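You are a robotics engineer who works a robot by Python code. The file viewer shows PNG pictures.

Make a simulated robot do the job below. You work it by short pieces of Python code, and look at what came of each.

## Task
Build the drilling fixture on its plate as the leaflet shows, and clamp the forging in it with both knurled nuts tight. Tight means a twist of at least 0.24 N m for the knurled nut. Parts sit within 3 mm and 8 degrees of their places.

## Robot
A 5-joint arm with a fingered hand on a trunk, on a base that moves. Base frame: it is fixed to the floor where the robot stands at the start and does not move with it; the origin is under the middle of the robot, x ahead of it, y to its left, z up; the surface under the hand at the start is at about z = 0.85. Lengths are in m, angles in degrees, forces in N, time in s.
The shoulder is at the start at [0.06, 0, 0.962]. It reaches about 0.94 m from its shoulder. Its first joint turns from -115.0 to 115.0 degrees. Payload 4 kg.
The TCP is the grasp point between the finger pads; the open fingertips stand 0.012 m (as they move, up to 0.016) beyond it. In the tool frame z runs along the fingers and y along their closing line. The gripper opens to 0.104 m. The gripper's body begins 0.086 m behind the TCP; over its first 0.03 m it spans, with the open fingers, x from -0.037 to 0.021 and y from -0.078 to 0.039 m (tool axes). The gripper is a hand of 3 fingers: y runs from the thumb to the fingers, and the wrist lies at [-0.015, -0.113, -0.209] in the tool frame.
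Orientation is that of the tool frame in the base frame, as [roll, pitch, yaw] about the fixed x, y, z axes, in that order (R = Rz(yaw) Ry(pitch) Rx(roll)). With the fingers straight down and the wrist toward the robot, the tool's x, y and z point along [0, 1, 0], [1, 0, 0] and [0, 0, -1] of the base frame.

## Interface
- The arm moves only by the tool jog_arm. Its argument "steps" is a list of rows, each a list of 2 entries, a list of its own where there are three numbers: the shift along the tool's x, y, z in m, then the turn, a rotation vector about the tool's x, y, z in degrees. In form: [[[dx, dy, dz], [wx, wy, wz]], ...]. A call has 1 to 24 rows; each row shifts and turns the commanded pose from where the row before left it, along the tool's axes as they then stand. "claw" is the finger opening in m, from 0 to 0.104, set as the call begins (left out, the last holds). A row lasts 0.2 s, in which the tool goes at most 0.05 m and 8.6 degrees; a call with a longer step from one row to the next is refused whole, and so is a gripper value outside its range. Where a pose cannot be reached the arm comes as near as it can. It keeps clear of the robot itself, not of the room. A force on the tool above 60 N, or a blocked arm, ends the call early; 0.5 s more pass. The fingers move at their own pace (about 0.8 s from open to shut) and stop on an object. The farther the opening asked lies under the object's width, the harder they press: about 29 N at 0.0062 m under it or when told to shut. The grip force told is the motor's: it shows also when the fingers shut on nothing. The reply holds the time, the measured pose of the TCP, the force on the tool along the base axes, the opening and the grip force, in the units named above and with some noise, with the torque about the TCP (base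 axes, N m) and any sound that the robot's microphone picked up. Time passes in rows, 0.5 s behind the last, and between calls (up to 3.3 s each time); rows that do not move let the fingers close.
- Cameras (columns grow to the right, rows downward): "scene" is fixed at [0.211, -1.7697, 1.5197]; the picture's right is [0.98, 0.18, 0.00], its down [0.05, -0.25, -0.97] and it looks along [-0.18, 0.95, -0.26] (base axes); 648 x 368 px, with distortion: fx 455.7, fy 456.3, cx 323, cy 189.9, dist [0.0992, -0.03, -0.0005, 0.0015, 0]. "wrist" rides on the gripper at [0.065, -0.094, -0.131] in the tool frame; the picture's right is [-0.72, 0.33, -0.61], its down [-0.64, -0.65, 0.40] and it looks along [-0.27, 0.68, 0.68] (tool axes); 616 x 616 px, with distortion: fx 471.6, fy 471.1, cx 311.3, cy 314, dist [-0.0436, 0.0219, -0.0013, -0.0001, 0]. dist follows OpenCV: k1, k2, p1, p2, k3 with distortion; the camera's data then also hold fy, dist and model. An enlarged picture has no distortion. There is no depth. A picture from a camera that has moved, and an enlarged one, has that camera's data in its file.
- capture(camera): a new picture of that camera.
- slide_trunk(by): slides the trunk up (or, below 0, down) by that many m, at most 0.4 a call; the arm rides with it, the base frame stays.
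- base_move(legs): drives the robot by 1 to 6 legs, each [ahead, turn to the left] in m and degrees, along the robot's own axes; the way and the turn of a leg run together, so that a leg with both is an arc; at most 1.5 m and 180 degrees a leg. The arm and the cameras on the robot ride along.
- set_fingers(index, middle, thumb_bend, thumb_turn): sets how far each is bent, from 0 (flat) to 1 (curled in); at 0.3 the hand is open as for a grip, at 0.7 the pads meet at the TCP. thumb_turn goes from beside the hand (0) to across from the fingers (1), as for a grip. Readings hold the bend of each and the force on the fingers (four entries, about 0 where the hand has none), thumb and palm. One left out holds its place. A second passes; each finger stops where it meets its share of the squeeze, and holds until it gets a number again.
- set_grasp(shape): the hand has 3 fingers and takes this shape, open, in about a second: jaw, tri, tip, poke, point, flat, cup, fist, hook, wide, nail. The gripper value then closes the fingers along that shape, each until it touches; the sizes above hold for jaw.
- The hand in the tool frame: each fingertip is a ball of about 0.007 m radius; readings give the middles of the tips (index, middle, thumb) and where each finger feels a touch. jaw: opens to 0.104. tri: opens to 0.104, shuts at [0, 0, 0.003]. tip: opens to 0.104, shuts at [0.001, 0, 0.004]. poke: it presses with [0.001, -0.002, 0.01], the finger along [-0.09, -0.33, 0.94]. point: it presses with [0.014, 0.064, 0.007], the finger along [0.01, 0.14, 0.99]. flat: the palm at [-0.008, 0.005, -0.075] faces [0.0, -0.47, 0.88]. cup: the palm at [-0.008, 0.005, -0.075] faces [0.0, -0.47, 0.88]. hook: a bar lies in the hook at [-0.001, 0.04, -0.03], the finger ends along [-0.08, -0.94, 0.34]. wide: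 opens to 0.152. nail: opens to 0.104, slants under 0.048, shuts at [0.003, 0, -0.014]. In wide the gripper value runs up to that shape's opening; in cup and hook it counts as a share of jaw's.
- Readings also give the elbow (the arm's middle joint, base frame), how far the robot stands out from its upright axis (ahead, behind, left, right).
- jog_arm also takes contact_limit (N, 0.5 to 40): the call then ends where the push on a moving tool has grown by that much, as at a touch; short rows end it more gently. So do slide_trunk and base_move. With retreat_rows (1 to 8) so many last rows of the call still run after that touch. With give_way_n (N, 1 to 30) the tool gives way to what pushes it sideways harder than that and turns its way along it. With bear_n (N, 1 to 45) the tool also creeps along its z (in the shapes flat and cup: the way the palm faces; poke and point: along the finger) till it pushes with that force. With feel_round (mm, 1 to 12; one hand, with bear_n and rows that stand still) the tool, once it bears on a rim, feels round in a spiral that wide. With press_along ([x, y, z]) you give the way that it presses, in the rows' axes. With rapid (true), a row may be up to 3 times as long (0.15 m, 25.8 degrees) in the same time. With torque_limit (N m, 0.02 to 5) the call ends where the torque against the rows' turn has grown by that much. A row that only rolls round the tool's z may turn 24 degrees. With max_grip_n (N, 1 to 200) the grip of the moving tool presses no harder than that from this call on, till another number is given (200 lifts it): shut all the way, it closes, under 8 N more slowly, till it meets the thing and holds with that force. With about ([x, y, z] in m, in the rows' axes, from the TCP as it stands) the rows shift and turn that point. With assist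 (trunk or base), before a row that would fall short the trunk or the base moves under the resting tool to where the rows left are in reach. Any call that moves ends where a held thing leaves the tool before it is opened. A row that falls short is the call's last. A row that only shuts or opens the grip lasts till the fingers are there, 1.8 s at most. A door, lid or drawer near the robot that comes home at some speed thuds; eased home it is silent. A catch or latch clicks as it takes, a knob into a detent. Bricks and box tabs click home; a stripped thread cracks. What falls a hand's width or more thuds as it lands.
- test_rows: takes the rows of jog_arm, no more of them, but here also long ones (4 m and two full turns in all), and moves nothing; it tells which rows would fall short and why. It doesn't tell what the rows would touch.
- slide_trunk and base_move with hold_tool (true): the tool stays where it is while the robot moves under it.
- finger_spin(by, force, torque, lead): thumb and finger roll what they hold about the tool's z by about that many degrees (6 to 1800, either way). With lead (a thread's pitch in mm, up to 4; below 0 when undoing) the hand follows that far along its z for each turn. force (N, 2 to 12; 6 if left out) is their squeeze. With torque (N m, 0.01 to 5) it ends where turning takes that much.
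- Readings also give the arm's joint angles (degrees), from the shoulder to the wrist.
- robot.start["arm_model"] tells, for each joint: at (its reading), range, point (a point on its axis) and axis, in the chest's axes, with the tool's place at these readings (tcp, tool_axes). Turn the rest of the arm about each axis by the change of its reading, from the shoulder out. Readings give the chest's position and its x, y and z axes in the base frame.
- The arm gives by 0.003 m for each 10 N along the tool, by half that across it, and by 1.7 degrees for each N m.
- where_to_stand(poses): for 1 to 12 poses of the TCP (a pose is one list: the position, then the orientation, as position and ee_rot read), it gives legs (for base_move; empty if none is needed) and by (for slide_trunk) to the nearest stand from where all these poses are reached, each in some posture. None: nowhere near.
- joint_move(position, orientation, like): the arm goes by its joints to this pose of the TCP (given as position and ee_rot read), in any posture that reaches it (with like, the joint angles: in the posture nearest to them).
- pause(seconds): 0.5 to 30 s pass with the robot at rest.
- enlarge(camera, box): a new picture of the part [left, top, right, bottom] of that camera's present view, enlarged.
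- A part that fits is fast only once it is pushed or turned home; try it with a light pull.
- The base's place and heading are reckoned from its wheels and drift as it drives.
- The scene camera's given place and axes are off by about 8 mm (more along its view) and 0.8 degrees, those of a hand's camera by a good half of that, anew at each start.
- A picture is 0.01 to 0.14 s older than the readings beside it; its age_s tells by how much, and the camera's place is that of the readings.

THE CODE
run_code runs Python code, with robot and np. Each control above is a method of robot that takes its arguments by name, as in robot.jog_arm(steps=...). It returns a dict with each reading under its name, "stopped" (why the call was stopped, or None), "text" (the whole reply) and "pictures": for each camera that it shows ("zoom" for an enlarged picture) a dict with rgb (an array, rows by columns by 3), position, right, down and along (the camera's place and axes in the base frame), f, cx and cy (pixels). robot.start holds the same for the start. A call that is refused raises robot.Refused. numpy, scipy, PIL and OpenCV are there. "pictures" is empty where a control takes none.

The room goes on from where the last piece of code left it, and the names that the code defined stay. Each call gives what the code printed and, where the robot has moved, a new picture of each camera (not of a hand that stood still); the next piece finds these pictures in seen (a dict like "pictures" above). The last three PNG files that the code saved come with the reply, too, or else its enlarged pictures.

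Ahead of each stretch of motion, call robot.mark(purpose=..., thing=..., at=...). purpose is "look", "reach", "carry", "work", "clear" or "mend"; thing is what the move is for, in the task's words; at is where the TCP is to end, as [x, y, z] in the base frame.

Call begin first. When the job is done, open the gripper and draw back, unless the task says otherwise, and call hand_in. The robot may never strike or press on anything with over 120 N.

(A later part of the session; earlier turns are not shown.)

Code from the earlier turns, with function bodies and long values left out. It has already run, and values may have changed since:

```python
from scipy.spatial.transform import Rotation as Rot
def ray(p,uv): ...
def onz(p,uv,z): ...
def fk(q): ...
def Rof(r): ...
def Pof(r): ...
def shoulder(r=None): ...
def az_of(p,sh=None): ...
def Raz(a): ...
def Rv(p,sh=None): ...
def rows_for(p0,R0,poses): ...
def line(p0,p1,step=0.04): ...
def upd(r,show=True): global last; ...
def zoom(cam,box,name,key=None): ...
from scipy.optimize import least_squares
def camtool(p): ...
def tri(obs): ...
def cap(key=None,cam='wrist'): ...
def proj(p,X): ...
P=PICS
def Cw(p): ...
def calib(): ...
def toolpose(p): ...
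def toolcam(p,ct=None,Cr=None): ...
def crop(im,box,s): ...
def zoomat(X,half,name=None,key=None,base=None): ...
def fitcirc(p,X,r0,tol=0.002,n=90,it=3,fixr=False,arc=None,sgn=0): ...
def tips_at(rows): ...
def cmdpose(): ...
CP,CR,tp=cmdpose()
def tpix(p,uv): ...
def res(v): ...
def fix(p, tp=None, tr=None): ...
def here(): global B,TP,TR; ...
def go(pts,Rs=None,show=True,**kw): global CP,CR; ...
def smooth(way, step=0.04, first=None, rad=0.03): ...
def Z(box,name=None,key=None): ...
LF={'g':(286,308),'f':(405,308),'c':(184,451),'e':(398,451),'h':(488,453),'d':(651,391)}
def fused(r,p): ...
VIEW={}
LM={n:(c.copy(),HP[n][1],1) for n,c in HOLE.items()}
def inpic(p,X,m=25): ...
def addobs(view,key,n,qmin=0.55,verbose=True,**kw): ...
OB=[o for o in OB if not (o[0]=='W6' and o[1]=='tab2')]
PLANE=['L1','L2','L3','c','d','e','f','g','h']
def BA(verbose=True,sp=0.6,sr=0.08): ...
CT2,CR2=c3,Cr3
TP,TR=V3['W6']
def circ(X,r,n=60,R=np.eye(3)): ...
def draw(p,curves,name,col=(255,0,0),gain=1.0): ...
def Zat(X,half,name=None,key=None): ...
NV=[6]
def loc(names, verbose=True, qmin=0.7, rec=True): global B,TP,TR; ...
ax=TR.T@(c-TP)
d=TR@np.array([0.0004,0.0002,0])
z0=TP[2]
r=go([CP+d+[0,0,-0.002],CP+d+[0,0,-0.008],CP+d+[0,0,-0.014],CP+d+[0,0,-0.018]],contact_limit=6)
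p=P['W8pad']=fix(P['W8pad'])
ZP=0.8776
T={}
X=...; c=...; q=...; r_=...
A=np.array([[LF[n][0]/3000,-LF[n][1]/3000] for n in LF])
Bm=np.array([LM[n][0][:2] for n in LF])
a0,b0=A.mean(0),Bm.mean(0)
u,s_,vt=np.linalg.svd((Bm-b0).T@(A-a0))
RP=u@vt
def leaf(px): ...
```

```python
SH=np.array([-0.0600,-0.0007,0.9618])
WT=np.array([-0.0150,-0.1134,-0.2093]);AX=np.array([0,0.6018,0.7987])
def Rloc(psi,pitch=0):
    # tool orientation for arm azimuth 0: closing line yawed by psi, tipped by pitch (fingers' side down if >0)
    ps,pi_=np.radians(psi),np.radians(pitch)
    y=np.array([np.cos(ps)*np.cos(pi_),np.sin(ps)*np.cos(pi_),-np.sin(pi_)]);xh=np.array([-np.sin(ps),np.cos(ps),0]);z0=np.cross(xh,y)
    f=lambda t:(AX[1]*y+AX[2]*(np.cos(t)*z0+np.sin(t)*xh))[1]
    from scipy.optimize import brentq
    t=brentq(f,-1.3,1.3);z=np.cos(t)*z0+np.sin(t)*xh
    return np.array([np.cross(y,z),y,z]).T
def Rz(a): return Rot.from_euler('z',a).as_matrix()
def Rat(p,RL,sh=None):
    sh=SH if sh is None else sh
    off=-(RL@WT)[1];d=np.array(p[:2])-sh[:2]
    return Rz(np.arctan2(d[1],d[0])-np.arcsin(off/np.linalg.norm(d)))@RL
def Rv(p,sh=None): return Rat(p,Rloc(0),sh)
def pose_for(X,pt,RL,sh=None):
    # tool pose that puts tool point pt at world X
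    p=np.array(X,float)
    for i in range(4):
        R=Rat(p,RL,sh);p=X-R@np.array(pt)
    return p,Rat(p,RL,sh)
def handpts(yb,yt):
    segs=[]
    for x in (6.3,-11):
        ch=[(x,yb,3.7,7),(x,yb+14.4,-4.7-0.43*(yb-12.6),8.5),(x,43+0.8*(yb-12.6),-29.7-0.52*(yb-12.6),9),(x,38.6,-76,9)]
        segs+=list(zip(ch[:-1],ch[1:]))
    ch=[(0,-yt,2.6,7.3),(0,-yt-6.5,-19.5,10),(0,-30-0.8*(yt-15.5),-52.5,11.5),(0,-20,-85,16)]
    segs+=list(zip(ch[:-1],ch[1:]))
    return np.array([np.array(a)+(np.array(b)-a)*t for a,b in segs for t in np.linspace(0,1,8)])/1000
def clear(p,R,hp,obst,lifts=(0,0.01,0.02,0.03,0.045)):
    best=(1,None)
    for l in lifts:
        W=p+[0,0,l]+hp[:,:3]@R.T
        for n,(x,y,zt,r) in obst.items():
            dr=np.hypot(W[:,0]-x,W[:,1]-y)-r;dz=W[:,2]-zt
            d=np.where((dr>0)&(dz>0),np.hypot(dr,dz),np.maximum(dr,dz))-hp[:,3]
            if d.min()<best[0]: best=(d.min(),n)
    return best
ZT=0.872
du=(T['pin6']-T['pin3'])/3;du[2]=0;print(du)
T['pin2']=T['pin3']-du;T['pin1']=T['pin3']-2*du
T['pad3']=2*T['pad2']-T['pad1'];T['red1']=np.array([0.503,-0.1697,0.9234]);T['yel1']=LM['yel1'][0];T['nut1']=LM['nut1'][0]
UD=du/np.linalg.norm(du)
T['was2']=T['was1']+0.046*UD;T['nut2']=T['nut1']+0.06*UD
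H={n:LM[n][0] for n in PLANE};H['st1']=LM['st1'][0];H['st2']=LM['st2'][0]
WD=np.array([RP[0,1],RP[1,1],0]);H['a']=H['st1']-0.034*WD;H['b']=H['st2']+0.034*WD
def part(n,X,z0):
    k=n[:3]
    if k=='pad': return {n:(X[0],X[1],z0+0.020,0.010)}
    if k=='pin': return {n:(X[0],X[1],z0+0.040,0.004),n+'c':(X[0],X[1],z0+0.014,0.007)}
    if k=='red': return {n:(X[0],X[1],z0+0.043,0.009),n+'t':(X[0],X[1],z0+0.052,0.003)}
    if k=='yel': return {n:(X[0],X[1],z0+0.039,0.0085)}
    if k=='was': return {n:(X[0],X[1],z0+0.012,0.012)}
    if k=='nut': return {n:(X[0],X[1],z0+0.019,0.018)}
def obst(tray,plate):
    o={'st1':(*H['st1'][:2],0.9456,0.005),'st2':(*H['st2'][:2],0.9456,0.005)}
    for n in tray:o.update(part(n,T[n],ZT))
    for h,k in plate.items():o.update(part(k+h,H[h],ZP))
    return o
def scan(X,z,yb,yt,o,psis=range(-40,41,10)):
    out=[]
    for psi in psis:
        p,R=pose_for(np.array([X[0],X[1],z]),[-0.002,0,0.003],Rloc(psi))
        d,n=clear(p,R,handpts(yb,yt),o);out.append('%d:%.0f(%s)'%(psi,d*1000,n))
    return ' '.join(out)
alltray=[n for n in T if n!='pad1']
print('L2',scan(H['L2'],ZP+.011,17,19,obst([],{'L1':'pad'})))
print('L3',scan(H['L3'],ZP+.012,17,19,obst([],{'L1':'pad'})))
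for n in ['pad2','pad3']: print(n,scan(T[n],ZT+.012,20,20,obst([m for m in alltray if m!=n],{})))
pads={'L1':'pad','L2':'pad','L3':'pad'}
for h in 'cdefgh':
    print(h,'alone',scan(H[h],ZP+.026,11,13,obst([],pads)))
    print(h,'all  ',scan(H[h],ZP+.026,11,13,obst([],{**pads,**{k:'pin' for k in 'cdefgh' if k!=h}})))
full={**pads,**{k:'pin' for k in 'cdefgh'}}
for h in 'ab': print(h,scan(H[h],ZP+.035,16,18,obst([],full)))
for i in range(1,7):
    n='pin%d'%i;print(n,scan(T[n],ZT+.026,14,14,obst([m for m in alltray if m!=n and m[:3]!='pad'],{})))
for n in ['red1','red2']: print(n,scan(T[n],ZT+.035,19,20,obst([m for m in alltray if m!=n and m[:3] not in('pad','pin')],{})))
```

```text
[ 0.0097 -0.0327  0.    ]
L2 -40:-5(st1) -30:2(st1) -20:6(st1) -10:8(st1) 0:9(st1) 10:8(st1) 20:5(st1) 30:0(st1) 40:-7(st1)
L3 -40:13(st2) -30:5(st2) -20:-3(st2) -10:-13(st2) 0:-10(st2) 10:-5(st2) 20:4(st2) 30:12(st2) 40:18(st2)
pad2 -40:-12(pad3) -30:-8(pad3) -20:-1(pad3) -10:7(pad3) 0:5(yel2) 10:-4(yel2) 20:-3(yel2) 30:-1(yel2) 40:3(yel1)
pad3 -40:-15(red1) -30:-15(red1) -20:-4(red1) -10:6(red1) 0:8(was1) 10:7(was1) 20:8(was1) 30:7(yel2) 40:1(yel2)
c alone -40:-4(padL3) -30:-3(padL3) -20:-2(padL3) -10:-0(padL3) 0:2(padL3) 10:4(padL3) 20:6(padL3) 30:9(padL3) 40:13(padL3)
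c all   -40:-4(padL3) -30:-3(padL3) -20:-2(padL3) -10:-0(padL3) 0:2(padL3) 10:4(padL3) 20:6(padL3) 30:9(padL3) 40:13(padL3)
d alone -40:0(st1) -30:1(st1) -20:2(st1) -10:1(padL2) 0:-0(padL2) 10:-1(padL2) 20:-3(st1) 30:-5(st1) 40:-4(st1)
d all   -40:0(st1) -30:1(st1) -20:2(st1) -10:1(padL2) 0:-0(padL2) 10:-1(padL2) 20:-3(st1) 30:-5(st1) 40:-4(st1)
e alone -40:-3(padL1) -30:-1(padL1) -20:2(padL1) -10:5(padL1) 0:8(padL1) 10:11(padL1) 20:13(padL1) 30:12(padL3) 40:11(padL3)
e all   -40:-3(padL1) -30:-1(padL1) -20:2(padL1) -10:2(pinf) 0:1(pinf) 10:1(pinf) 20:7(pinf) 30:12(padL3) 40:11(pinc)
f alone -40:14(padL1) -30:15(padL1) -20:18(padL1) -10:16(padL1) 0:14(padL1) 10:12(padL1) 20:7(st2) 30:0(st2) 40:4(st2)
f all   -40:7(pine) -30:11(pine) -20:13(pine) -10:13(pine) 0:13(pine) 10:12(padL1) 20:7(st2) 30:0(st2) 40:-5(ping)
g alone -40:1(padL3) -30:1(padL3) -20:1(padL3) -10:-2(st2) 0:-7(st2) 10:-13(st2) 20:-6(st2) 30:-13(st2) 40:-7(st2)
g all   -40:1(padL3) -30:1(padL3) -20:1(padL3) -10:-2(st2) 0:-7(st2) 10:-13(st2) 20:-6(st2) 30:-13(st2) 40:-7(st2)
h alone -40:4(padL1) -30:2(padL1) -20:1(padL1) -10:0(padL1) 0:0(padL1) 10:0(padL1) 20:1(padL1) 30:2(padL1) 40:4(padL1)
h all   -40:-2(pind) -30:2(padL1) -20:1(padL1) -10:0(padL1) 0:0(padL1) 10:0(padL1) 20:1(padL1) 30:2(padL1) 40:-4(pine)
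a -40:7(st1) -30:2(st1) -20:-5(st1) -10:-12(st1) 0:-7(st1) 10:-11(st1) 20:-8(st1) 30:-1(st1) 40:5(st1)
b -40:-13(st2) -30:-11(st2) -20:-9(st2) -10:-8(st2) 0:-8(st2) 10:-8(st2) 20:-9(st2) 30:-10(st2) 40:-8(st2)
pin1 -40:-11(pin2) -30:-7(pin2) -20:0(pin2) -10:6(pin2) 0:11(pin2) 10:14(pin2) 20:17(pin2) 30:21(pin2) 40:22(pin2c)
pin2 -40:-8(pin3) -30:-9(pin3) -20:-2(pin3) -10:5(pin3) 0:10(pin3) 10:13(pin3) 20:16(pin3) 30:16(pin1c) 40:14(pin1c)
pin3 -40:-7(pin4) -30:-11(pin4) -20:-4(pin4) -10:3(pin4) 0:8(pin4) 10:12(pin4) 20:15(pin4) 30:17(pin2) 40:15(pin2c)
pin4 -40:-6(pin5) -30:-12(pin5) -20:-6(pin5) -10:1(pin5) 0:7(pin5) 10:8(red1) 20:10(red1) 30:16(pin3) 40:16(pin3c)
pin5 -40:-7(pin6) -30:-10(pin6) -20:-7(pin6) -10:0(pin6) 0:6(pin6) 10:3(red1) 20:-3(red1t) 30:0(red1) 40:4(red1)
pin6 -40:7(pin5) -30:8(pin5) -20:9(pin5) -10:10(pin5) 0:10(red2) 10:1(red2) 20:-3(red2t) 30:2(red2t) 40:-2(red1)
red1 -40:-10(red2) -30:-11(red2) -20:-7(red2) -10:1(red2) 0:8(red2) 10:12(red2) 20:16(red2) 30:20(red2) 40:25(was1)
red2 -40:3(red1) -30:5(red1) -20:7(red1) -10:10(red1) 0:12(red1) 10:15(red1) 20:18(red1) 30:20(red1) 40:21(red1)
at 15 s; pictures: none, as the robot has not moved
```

```python
ORI=[0.0,0.0]
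def fly(way,ori=None,step=0.04,rad=0.03,pre=(),span=(0.0,1.0),check=True,**kw):
    # flowing path through way points; (psi,pitch) blend to ori on the way
    global ORI
    ori=ORI if ori is None else ori
    start=pre[-1] if len(pre) else CP
    while True:
        pts=smooth([start]+list(way),step,rad=rad);n=len(pts)
        Rs=[Rat(p,Rloc(*ORI)) for p in pre]
        for i,p in enumerate(pts):
            t=np.clip(((i+1)/n-span[0])/(span[1]-span[0]),0,1)
            Rs.append(Rat(p,Rloc(*(np.array(ORI)*(1-t)+np.array(ori)*t))))
        allp=list(pre)+pts
        rows=rows_for(CP,CR,list(zip(allp,Rs)))
        if max(np.linalg.norm(r[1]) for r in rows)<8.3: break
        step*=0.9
        assert step>0.002
    assert len(rows)<=24,len(rows)
    if check:
        t=robot.test_rows(steps=rows)['text']
        assert t.startswith('every row'),t
    r=go(allp,Rs,**kw);ORI=list(ori)
    return r
def down(dz,d=(0,0,0),n=None,**kw):
    d=np.array(d,float);n=n or max(1,int(np.ceil(abs(dz)/0.012)))
    pts=[CP+d+[0,0,-dz*(i+1)/n] for i in range(n)]
    return go(pts,[Rat(p,Rloc(*ORI)) for p in pts],**kw)
def release(w,z=0.965,thing=''):
    robot.mark(purpose='clear',thing=thing,at=[float(CP[0]),float(CP[1]),z])
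    return fly([[CP[0],CP[1],z]],pre=[CP.copy(),CP+[0,0,0.012]],step=0.035,claw=w)
def grip(n=18):
    r=go([CP],[CR],claw=0.0,max_grip_n=n);print('   tips',r['fingertips'],'touch',r.get('touch'));return r
release(0.026,thing='first rest pad')
g,Rg=pose_for(np.r_[T['pad2'][:2],ZT+0.0115],[-0.0015,0,0.003],Rloc(-4))
robot.mark(purpose='reach',thing='second rest pad',at=g.tolist())
r=fly([[g[0],g[1],0.965],[g[0],g[1],0.915]],ori=[-4,0],claw=0.030,span=(0,0.8))
p=Z([200,320,400,520],'z1.png','V_pad2')
c,r_,q=fitcirc(p,T['pad2'],0.0094,tol=0.002,arc=(-80,110));print(c-T['pad2'],r_,q)
p=zoom('scene',[430,200,510,255],'z2.png')
```

```text
t 16.4 stop None p [0.4185, 0.1726, 0.9642] rot [179.8, 0.1, 108.3] F [0.0, 0.3, 0.9] T [-0.01, -0.01, -0.01] w 0.0269 gf 0.1 ff [0.0, 0.0, 0.0, 0.0, 0.0, 0.0]
   at [0.4187 0.1724 0.9642] cmd [0.418 0.173 0.965] err mm [ 0.7 -0.6 -0.8] rot err [-0.11 -0.14 -0.03]
t 18.4 stop None p [0.4797, -0.085, 0.9138] rot [179.9, -3.0, 75.2] F [0.0, -0.2, 0.4] T [0.02, 0.0, -0.02] w 0.031 gf 0.1 ff [0.0, 0.1, 0.0, 0.1, 0.0, 0.0]
   at [ 0.4794 -0.0855  0.9141] cmd [ 0.478  -0.0837  0.915 ] err mm [ 1.4 -1.8 -0.9] rot err [-0.04 -0.06  0.12]
[-0.0005 -0.0001  0.    ] 0.009626535612054022 0.5777777777777777
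at 18 s; pictures: scene, wrist, z1.png, z2.png
```

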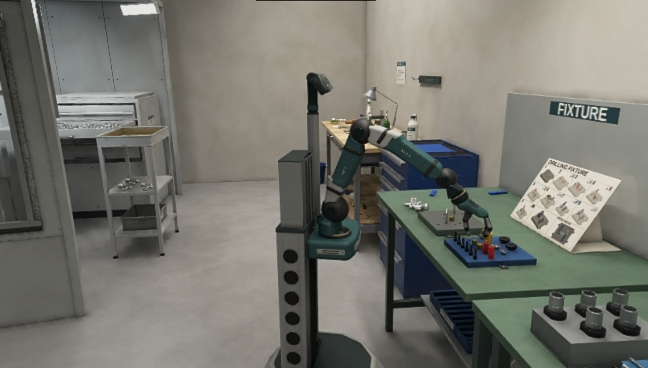

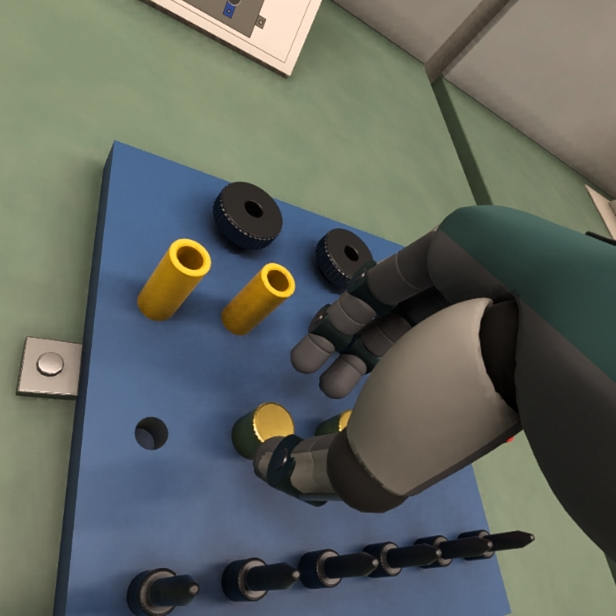

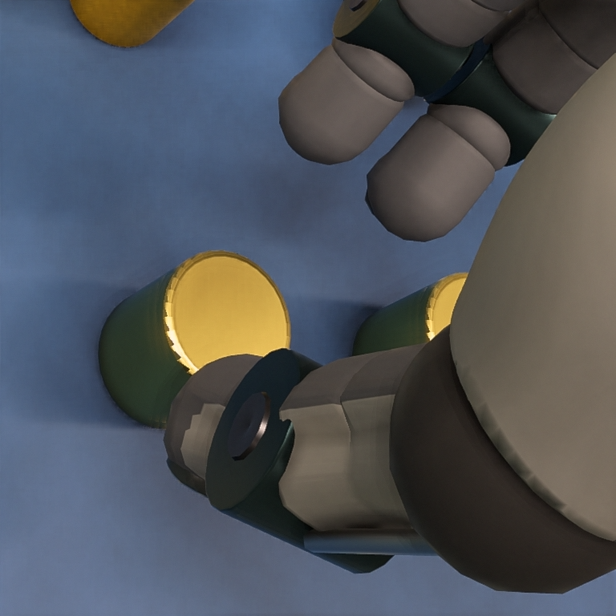

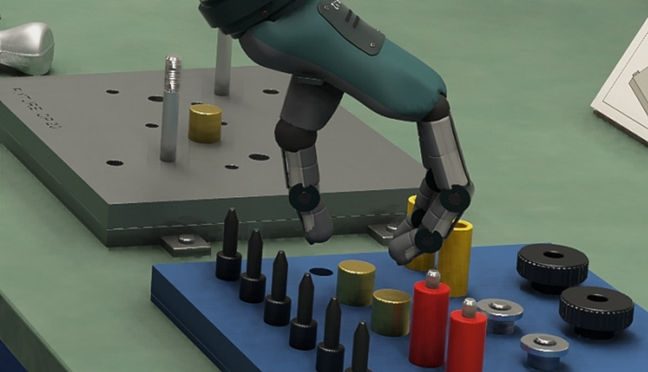

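```python
LM['yel2']=(T['yel2'],0.0085,-1)
loc(['yel1','yel2','nut1','tab2'],qmin=0.55)
X=onz(B,(151,433),ZT);p=Zat(X,0.012);c,r_,q=fitcirc(p,X,0.00625,sgn=1,tol=0.0015);print('tray hole',c,r_,q,T['pad1'])
p=Z([120,456,280,616],'z1.png','V8pins');Z([280,456,440,616],'z2.png','V8pins2');p=Z([300,200,410,310],'z3.png','V8nut2')
p=P['V_pad2']=fix(P['V_pad2']);c,r_,q=fitcirc(p,T['pad2'],0.0097,tol=0.001,arc=(-80,110));print(c,r_,q)
g,Rg=pose_for(np.r_[c[:2],ZT+0.011],[-0.0015,0,0.003],Rloc(*ORI))
d=g-TP;print(d)
r=down(-d[2],[d[0],d[1],0])
r=grip()
P['V9']=B
```

```text
loc ['yel1', 'yel2', 'nut1', 'tab2'] [ 0.33 -0.32 -0.39 -0.01 -0.15 -0.02] cost 6.0 TP-CP [ 1.76 -2.14 -1.28]
tray hole [ 0.4655 -0.0435  0.872 ] 0.006585481002611339 1.0 [ 0.465  -0.0431  0.8922]
[ 0.4772 -0.0853  0.8922] 0.009623454529601557 0.5555555555555556
[-0.0022  0.0018 -0.0276]
t 19.4 stop None p [0.4765, -0.0823, 0.887] rot [179.9, -3.0, 75.4] F [-0.9, 0.2, -0.1] T [-0.01, 0.02, -0.03] w 0.031 gf 0.1 ff [0.0, 0.0, 0.0, 0.0, 0.0, 0.0]
   at [ 0.4761 -0.0834  0.8871] cmd [ 0.4758 -0.0818  0.8874] err mm [ 0.3 -1.5 -0.2] rot err [-0.03 -0.    0.18]
t 20.7 stop None p [0.477, -0.0826, 0.8866] rot [179.8, -3.0, 75.4] F [1.4, -0.5, 0.2] T [0.01, -0.05, 0.0] w 0.0133 gf 12.2 ff [7.1, 4.0, 0.0, 0.0, 9.0, 0.0]
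   at [ 0.4765 -0.084   0.887 ] cmd [ 0.4758 -0.0818  0.8874] err mm [ 0.7 -2.2 -0.4] rot err [-0.11  0.    0.23]
   tips [[0.0058, 0.0141, 0.0036], [-0.0108, 0.0116, 0.004], [-0.0002, -0.0143, 0.0025]] touch [[0.0044, 0.0098, 0.0038], [-0.008, 0.0084, 0.0042], [0.0009, -0.0075, 0.0013]]
at 21 s; pictures: scene, wrist, z1.png, z2.png, z3.png
```

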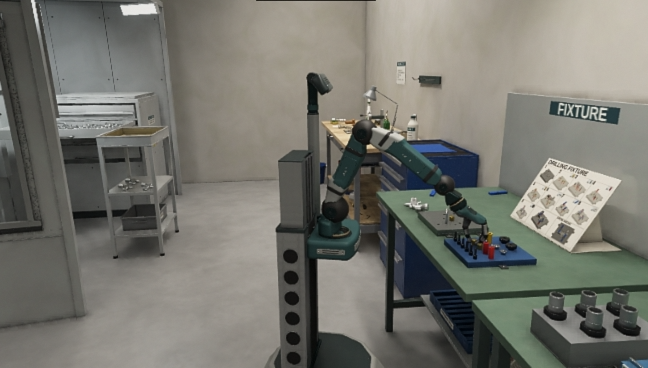

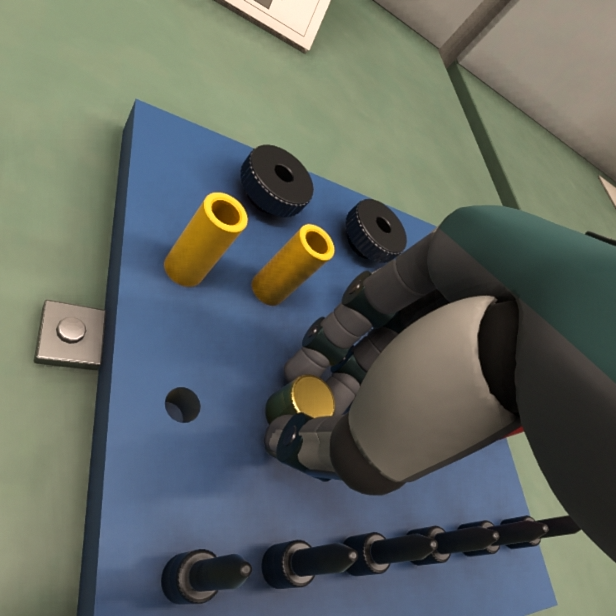

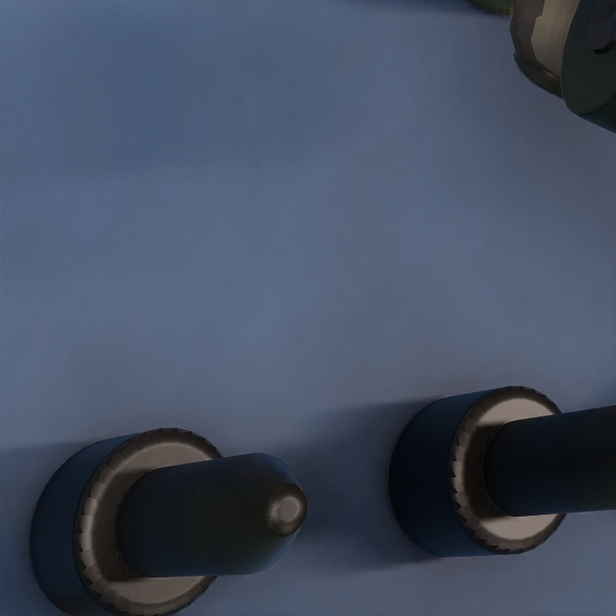

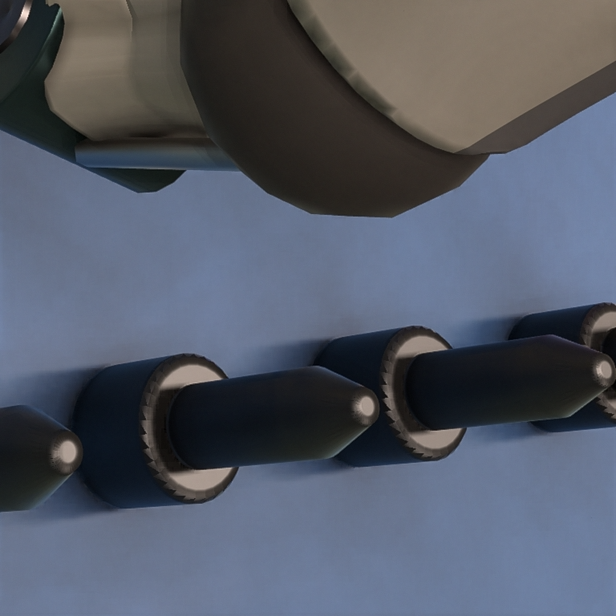

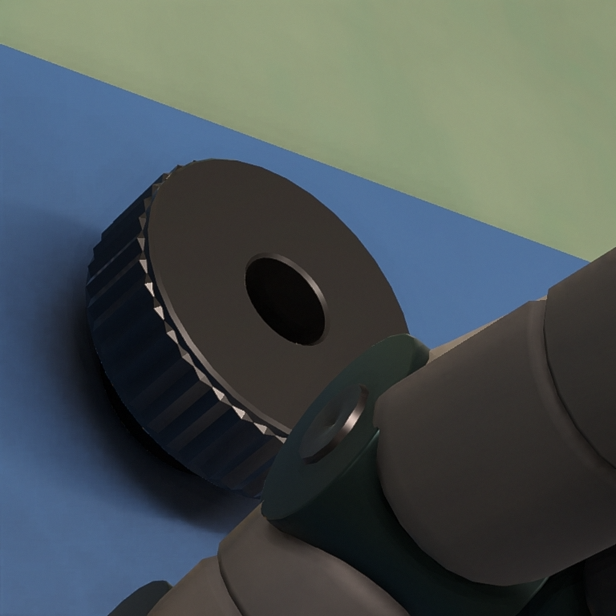

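```python
LM['th1']=(np.array([0.4655,-0.0435,ZT]),0.00658,1)
X=onz(P['V8nut2'],(287,298),LM['nut1'][0][2]);c,r_,q=fitcirc(P['V8nut2'],X,0.00535,sgn=1,tol=0.001);print('nut2',c,r_,q);T['nut2']=c;LM['nut2']=(c,0.00535,1)
for n,k,uv in [('pin1','V8pins',(286,510)),('pin2','V8pins2',(65,452)),('pin3','V8pins2',(367,405)),('pin4','V8pins2',(604,371))]:
    X=onz(P[k],uv,0.9125);print(n,X,(X-T[n])*1000)
loc(['yel1','yel2','nut1','nut2','th1'],qmin=0.6)
HT=TR.T@(np.r_[T['pad2'][:2],ZT+0.0202]-TP);print(HT)
def held(r0,arc=(-120,60),tol=0.0012,name='z1.png',model=(),sgn=0,extra=()):
    global HT
    p=Z([220,320,380,480],None,'held')
    a0=np.degrees(np.arctan2(TR[1,1],TR[0,1]))-18
    c,r_,q=fitcirc(p,TP+TR@HT,r0,tol=tol,arc=None if arc is None else (arc[0]+a0,arc[1]+a0),sgn=sgn)
    new=TR.T@(c-TP);print('held',np.round(new*1000,2),'moved',np.round((new-HT)*1000,2),'r',round(r_*1000,2),'q',round(q,2));HT=new
    draw(p,[circ(c-[0,0,dz],r) for dz,r in model]+list(extra),name,gain=1.3)
    return c
PADM=[(0.001,0.01),(0.0193,0.01),(0.0304,0.006)]
def carry(X,zsafe,thing,lift=(0.008,0.016,0.026),ori=None,**kw):
    # X: world place for the held reference point HT
    ori=ORI if ori is None else ori
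    g,Rg=pose_for(np.array(X),HT,Rloc(*ori))
    robot.mark(purpose='carry',thing=thing,at=g.tolist())
    return fly([[CP[0],CP[1],zsafe],[g[0],g[1],zsafe],g],pre=[CP+[0,0,d] for d in lift],step=0.04,rad=0.025,ori=ori,**kw)
r=carry(H['L2']+[0,0,0.032+0.008],0.96,'second rest pad')
loc(['f','e','h','g','L3','d','c'])
c=held(0.0097,model=PADM,extra=[circ(H['L2'],0.00625)]);print('offset',(H['L2']-c)*1000)
```

```text
nut2 [ 0.5987 -0.1163  0.8907] 0.005322230160397008 0.9222222222222223
pin1 [ 0.4131 -0.0591  0.9125] [ 0.1518 -0.2747  0.1095]
pin2 [ 0.4229 -0.0917  0.9125] [ 0.2016 -0.1645  0.1095]
pin3 [ 0.4328 -0.1247  0.9125] [ 0.405  -0.4772  0.1095]
pin4 [ 0.4423 -0.1572  0.9125] [ 0.3117 -0.3703  0.035 ]
loc ['yel1', 'yel2', 'nut1', 'nut2', 'th1'] [-0.46 -0.54  0.14  0.01 -0.17 -0.06] cost 7.2 TP-CP [ 0.28 -2.74 -0.26]
[ 0.0003  0.0016 -0.0051]
t 23.3 stop None p [0.4485, 0.1377, 0.9128] rot [180.0, -2.9, 99.4] F [0.2, -0.2, -0.9] T [-0.01, -0.02, -0.01] w 0.0116 gf 18.1 ff [10.7, 5.6, 0.0, 0.0, 15.5, 0.0]
   at [0.449  0.1375 0.9132] cmd [0.4483 0.138  0.9125] err mm [ 0.6 -0.5  0.7] rot err [-0.05 -0.15 -0.06]
loc ['f', 'e', 'h', 'g', 'd'] [-0.5   0.22 -0.67  0.06 -0.02 -0.06] cost 2.6 TP-CP [ 0.12 -0.25  0.04]
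held [ 0.31  1.62 -5.09] moved [0.05 0.02 0.  ] r 8.99 q 0.63
offset [ -0.1235   0.1792 -40.0376]
at 23 s; pictures: scene, wrist, z1.png
```

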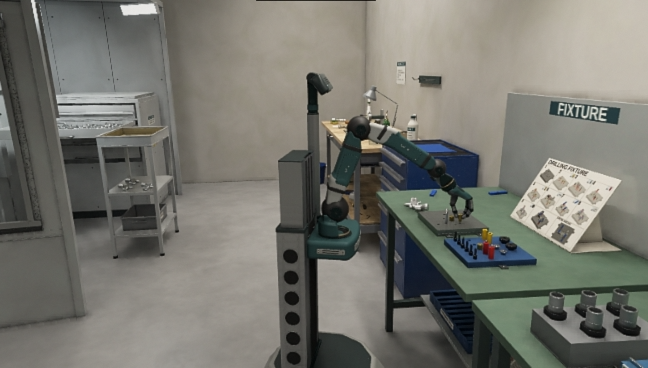

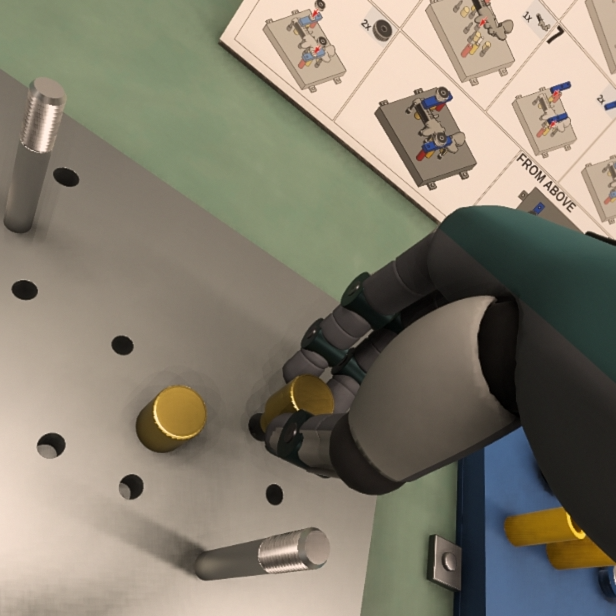

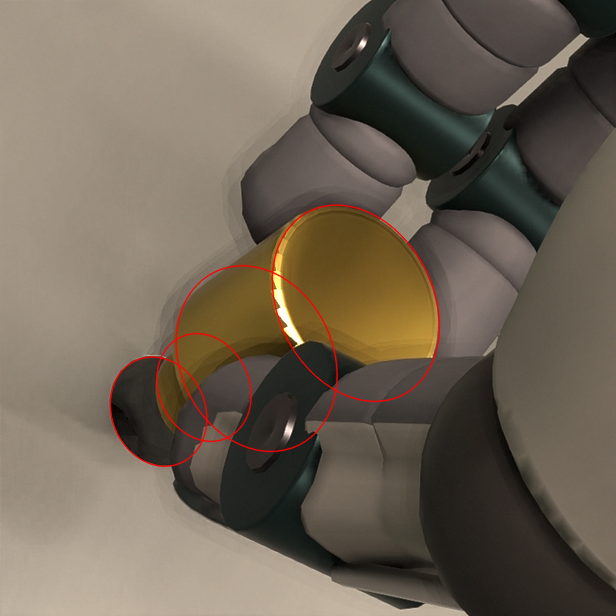

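```python
X=onz(B,(66,177),ZP);p=Zat(X,0.012);cb,r_,q=fitcirc(p,X,0.0052,sgn=1,tol=0.0015);print('hole b',cb,r_,q,H['b'])
H['b']=cb;LM['b']=(cb,r_,1);PLANE.append('b')
def seat(X,c,depth,lim=6,over=0.003):
    # c: present place of the reference point; X: its seated place
    d=X-c;dz=-d[2];gap=dz-depth;d[2]=0;z0=TP[2]
    zs=[max(gap-0.003,gap*0.5),gap+depth*0.4,dz-0.002,dz+over]
    pts=[CP+d-[0,0,z] for z in zs]
    r=go(pts,[Rat(p,Rloc(*ORI)) for p in pts],contact_limit=lim)
    print('   sunk %.1f of %.1f mm'%((z0-TP[2])*1000,dz*1000))
    return r,dz-(z0-TP[2])
r,short=seat(H['L2']+[0,0,0.0202],c,0.012)
p=Z([200,300,400,500],'z1.png')
p=zoom('scene',[436,200,478,232],'z2.png')
```

```text
hole b [0.4715 0.2749 0.8776] 0.005256396079558242 1.0 [0.4719 0.2752 0.9453]
t 25.0 stop stopped in row 4: the force on the tool changed by as much as was asked; the commanded pose now lies on the row's line, as far along as the tool got p [0.448, 0.1379, 0.8924] rot [179.9, -2.9, 99.3] F [0.1, 0.5, 1.6] T [0.04, -0.03, 0.01] w 0.0115 gf 17.3 ff [12.2, 6.8, 0.0, 0.0, 16.3, 0.0]
   at [0.4488 0.1374 0.8929] cmd [0.448  0.1378 0.8933] err mm [ 0.8 -0.5 -0.5] rot err [-0.06 -0.09  0.04]
   sunk 19.7 of 19.8 mm
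at 25 s; pictures: scene, wrist, z1.png, z2.png
```

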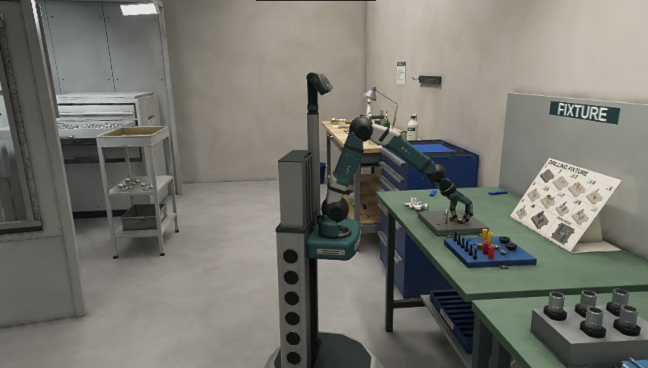

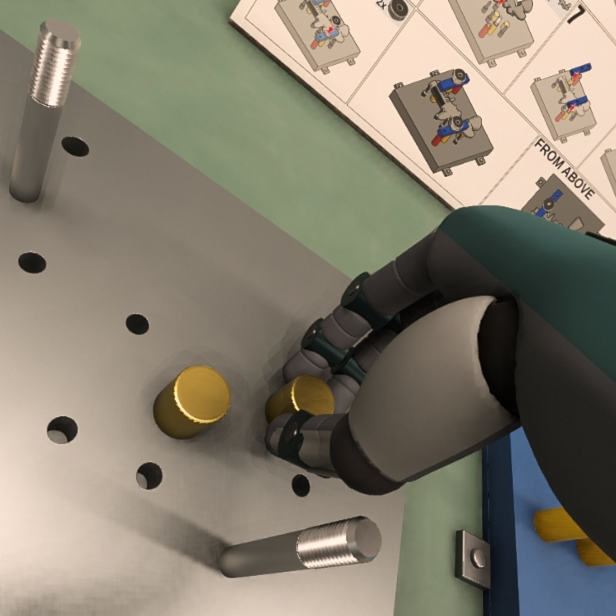

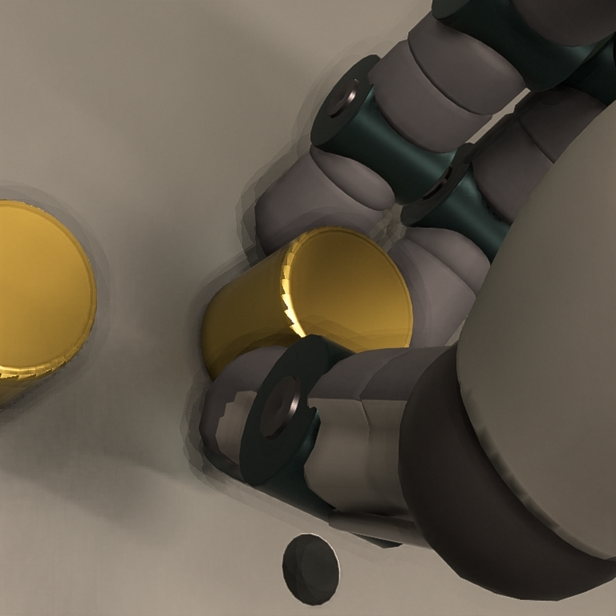

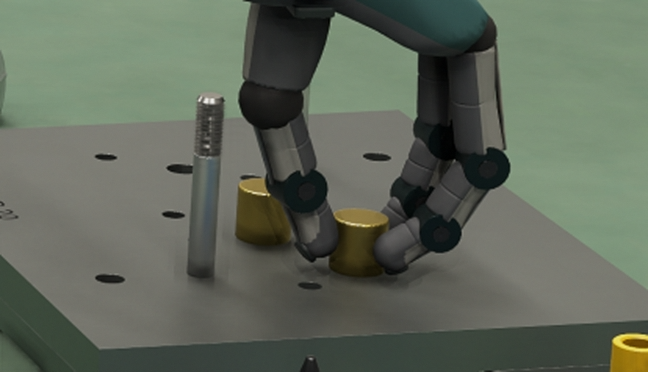

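```python
H['a'][2]=ZP
release(0.026,thing='second rest pad')
def reach(X,ori,thing,w,hover=0.03,zsafe=0.965,pt=(-0.0015,0,0.003),**kw):
    g,Rg=pose_for(np.array(X,float),pt,Rloc(*ori))
    robot.mark(purpose='reach',thing=thing,at=g.tolist())
    way=[[g[0],g[1],zsafe],g+[0,0,hover]]
    if CP[2]<zsafe-0.003: way=[[CP[0],CP[1],zsafe]]+way
    if zsafe-(g[2]+hover)<0.004: way=way[:-2]+[g+[0,0,hover]]
    return fly(way,ori=ori,claw=w,span=(0,0.85),rad=0.025,**kw)
T['pad3']=T['pad2']+(T['pad2']-np.r_[LM['th1'][0][:2],T['pad2'][2]])
LM['th2']=(np.r_[0.4775,-0.0853,ZT],0.00658,1)
r=reach(np.r_[T['pad3'][:2],ZT+0.0125],[22,0],'third rest pad',0.030)
loc(['yel1','yel2','nut1','nut2','th1','th2'],qmin=0.6)
p=Z([200,320,400,520],None,'V_pad3')
c,r_,q=fitcirc(p,T['pad3'],0.0097,tol=0.0015,arc=(-80,110));print(c,c-T['pad3'],r_,q)
draw(p,[circ(c-[0,0,0.001],0.01),circ(c-[0,0,0.0195],0.01)],'z1.png')
p=zoom('scene',[450,210,510,260],'z2.png')
```

```text
t 27.6 stop None p [0.4488, 0.1376, 0.9655] rot [180.0, -2.9, 99.3] F [0.8, 0.1, 0.0] T [-0.01, 0.02, 0.0] w 0.0259 gf 0.1 ff [0.0, 0.1, 0.0, 0.0, 0.0, 0.1]
   at [0.4491 0.1375 0.9656] cmd [0.448  0.1378 0.965 ] err mm [ 1.1 -0.4  0.6] rot err [ 0.04 -0.1   0.02]
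t 29.6 stop None p [0.4899, -0.1247, 0.9177] rot [-179.7, 17.6, 99.8] F [0.1, -0.1, -0.6] T [-0.01, -0.01, 0.02] w 0.0295 gf 0.1 ff [0.0, 0.0, 0.1, 0.0, 0.1, 0.0]
   at [ 0.4904 -0.1254  0.9187] cmd [ 0.4894 -0.1242  0.9169] err mm [ 1.1 -1.2  1.8] rot err [ 0.23  0.01 -0.06]
loc ['yel1', 'yel2', 'nut1', 'nut2', 'th1', 'th2'] [-0.   -0.28 -0.12  0.03 -0.04 -0.03] cost 24.9 TP-CP [ 1.06 -1.5   1.66]
[ 0.49   -0.1272  0.8922] [ 0.0003 -0.0007  0.    ] 0.009815812724980931 0.8666666666666667
at 30 s; pictures: scene, wrist, z1.png, z2.png
```

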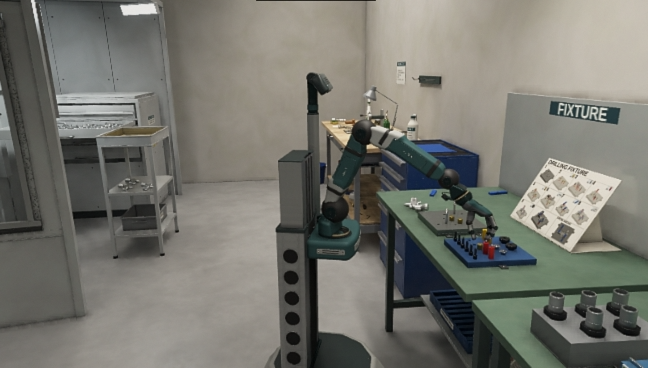

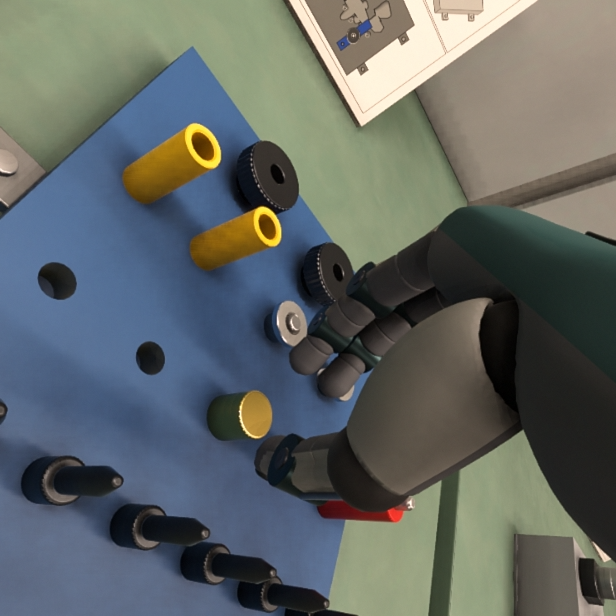

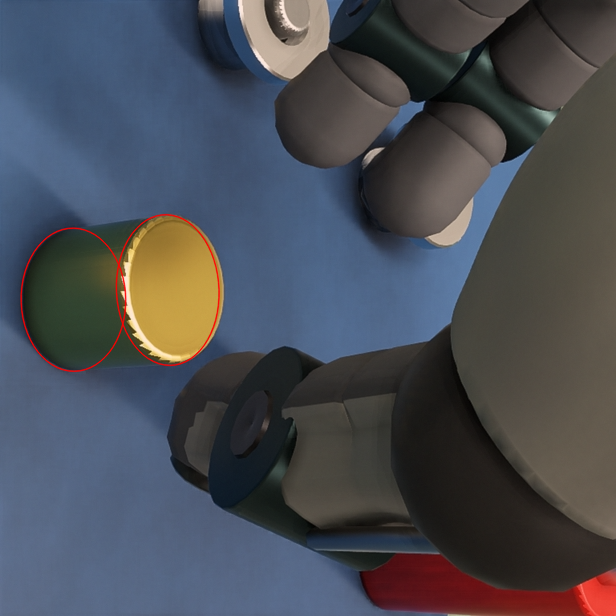

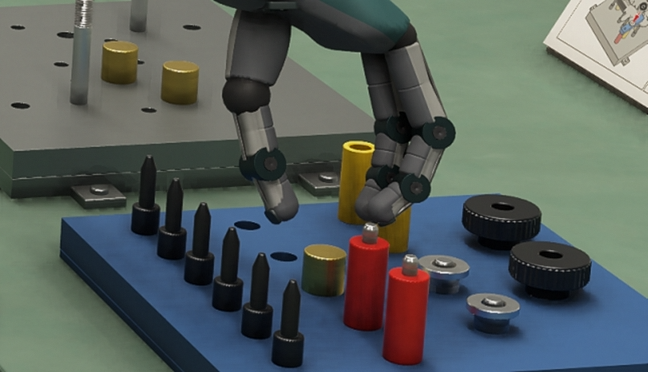

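```python
def reBA(verbose=False):
    global CT2,CR2,TP,TR,B
    c3,Cr3,V3,L3=BA(verbose)
    print('cam shift',np.round((c3-CT2)*1000,2),np.round(np.degrees(Rot.from_matrix(CR2.T@Cr3).as_rotvec()),2))
    CT2,CR2=c3,Cr3
    for n in L3:
        LM[n]=(L3[n],LM[n][1],LM[n][2])
        if n in H:H[n]=L3[n]
        if n in T:T[n]=L3[n]
    TP,TR=V3['V%d'%NV[0]];B=fix(B)
reBA(True)
p=fix(P['V_pad3']);c,r_,q=fitcirc(p,T['pad3'],0.0097,tol=0.0015,arc=(-80,110));print(c,r_,q);T['pad3']=c
```

```text
cam [-0.3371 -0.1502  0.309   0.1104  0.031   0.0721] cost 7.081287722207836
W1 [-0.03  0.14  0.12 -0.    0.01 -0.  ]
W2 [-0.22  0.6  -0.24  0.    0.02  0.02]
W3 [ 0.32 -0.08  0.18 -0.   -0.   -0.01]
W4 [-0.11 -0.15  0.32 -0.01  0.   -0.01]
W5 [-0.1  -0.16  0.12 -0.04  0.   -0.  ]
W6 [ 0.29 -0.02  0.17 -0.02 -0.    0.02]
V7 [ 0.29 -0.18 -0.    0.    0.01  0.01]
V8 [-0.12  0.15  0.14  0.01  0.01  0.01]
V9 [ 0.23 -0.1  -0.2   0.   -0.02 -0.01]
V10 [-0.31 -0.18  0.04 -0.    0.    0.  ]
V11 [-0.31  0.16 -0.47  0.04 -0.02 -0.04]
V12 [ 0.07 -0.12 -0.21  0.01 -0.   -0.  ]
L1 [0.4201 0.1697 0.8775]
L2 [0.4504 0.1381 0.8775]
L3 [0.3974 0.2495 0.8775]
g [0.4222 0.2412 0.8775]
f [0.4334 0.2029 0.8775]
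e [0.3895 0.1923 0.8775]
h [0.3969 0.1632 0.8775]
d [0.4318 0.1167 0.8775]
c [0.3691 0.2608 0.8775]
yel1 [ 0.5216 -0.0268  0.911 ]
nut1 [ 0.5882 -0.0516  0.891 ]
tab [0.5239 0.0761 0.8586]
tab2 [0.4846 0.0006 0.8573]
st1 [0.394  0.1245 0.9457]
st2 [0.4397 0.2653 0.9454]
yel2 [ 0.5331 -0.0652  0.911 ]
th1 [ 0.4661 -0.0434  0.8711]
nut2 [ 0.5986 -0.1161  0.8909]
th2 [ 0.4781 -0.0854  0.872 ]
[('W2', 'tab2', np.float64(0.22))]
cam shift [-0.34 -0.15  0.31] [0.11 0.03 0.07]
[ 0.4902 -0.127   0.8922] 0.009779379388698805 0.8888888888888888
at 30 s; pictures: none, as the robot has not moved
```

```python
H['b']=H['b']+[0.0005,-0.0001,0];LM['b']=(H['b'],0.00525,1)
def sink(X,pt=(-0.0015,0,0.003),**kw):
    g,Rg=pose_for(np.array(X,float),pt,Rloc(*ORI));d=g-TP
    print('   sink',np.round(d*1000,1))
    return down(-d[2],[d[0],d[1],0],**kw)
r=sink(np.r_[T['pad3'][:2],ZT+0.0122])
r=grip()
loc(['yel1','yel2','nut1','th1','th2'],qmin=0.6)
HT=TR.T@(np.r_[T['pad3'][:2],ZT+0.0202]-TP);print(HT)
c=held(0.0097,model=PADM,arc=(-100,100))
p=zoom('scene',[460,220,500,250],'z2.png')
```

```text
sink [ -0.7   0.8 -31.9]
t 30.8 stop None p [0.4896, -0.123, 0.8864] rot [179.8, 17.8, 99.7] F [1.3, -1.1, 3.5] T [0.09, -0.12, -0.06] w 0.0296 gf 0.0 ff [4.0, 0.0, 0.1, 0.0, 0.0, 0.0]
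   at [ 0.4896 -0.1239  0.8863] cmd [ 0.4886 -0.1234  0.885 ] err mm [ 0.9 -0.5  1.3] rot err [-0.14 -0.1   0.08]
t 32.3 stop None p [0.4889, -0.122, 0.8866] rot [179.8, 17.8, 99.7] F [0.7, -0.7, 3.9] T [0.01, -0.04, 0.04] w 0.0138 gf 18.5 ff [12.2, 6.8, 0.0, 0.0, 14.5, 0.0]
   at [ 0.4894 -0.1236  0.8862] cmd [ 0.4886 -0.1234  0.885 ] err mm [ 0.7 -0.2  1.1] rot err [-0.12 -0.09  0.07]
   tips [[0.0045, 0.011, 0.0036], [-0.0115, 0.0119, 0.0043], [-0.0008, -0.0139, 0.002]] touch [[0.0042, 0.008, 0.0047], [-0.0081, 0.0084, 0.0029], [-0.0007, -0.01, 0.0019]]
loc ['yel1', 'yel2', 'nut1', 'th1', 'th2'] [ 0.06 -0.23 -0.27  0.02 -0.02 -0.02] cost 3.1 TP-CP [ 0.77 -0.41  0.85]
[-0.0051  0.0002 -0.005 ]
held [-5.56 -0.48 -4.85] moved [-0.47 -0.69  0.15] r 9.7 q 0.82
at 32 s; pictures: scene, wrist, z1.png, z2.png
```

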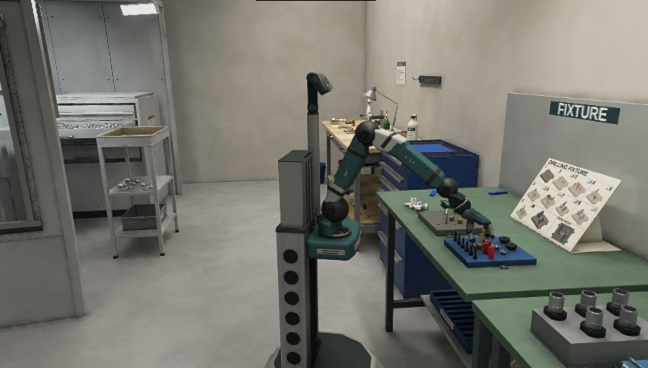

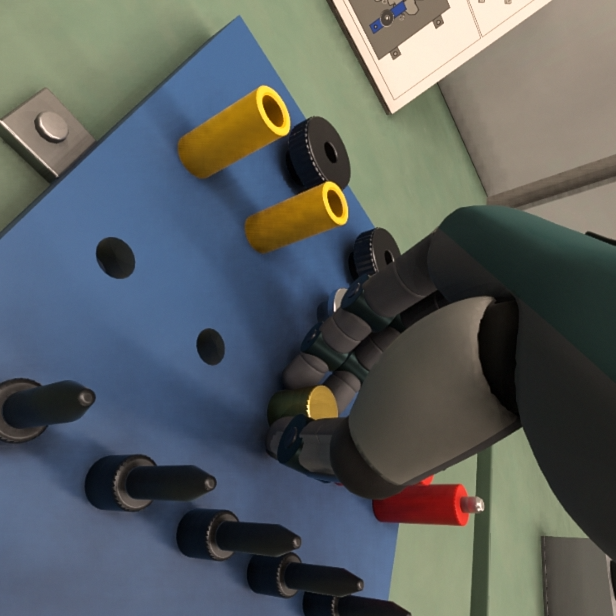

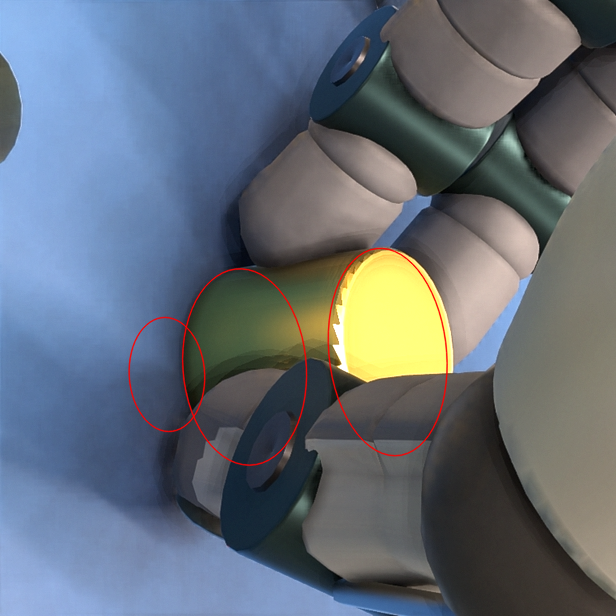

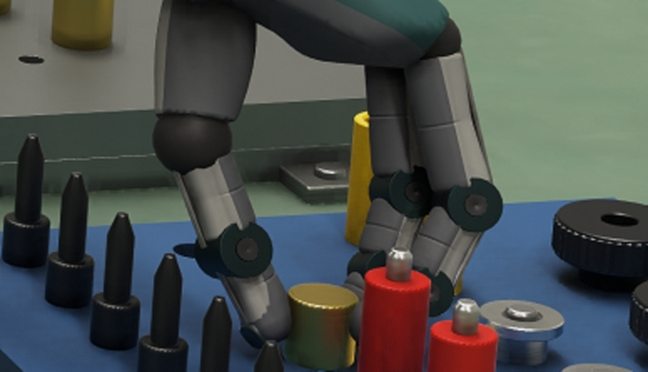

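```python
r=carry(H['L3']+[0,0,0.032+0.008],0.98,'third rest pad')
loc(['f','e','h','g','c','b','d'])
c=held(0.0097,model=PADM,arc=(-100,100),extra=[circ(H['L3'],0.00625)]);print('offset',(H['L3']-c)*1000)
p=zoom('scene',[430,192,470,222],'z2.png')
print(clear(TP-[0,0,0.02],TR,handpts(17,19),obst([],{'L1':'pad'})))
```

```text
t 35.9 stop None p [0.3946, 0.254, 0.9127] rot [180.0, 17.8, 141.5] F [0.2, 0.9, -0.7] T [-0.01, 0.02, 0.03] w 0.0125 gf 18.5 ff [9.0, 6.8, 0.0, 0.0, 15.1, 0.0]
   at [0.3947 0.2526 0.9125] cmd [0.3947 0.2522 0.9112] err mm [0.  0.3 1.3] rot err [ 0.01 -0.05 -0.02]
  skip g 4.44 0.38
  skip b 2.35 0.42
loc ['f', 'e', 'c'] [ 0.04 -0.4  -0.41 -0.01  0.01 -0.04] cost 0.7 TP-CP [ 0.08 -0.05  0.91]
held [-4.98 -0.82 -5.03] moved [ 0.58 -0.34 -0.19] r 10.14 q 0.66
offset [  0.6111  -0.0686 -40.9132]
(np.float64(0.006283955195165947), 'st2')
at 36 s; pictures: scene, wrist, z1.png, z2.png
```

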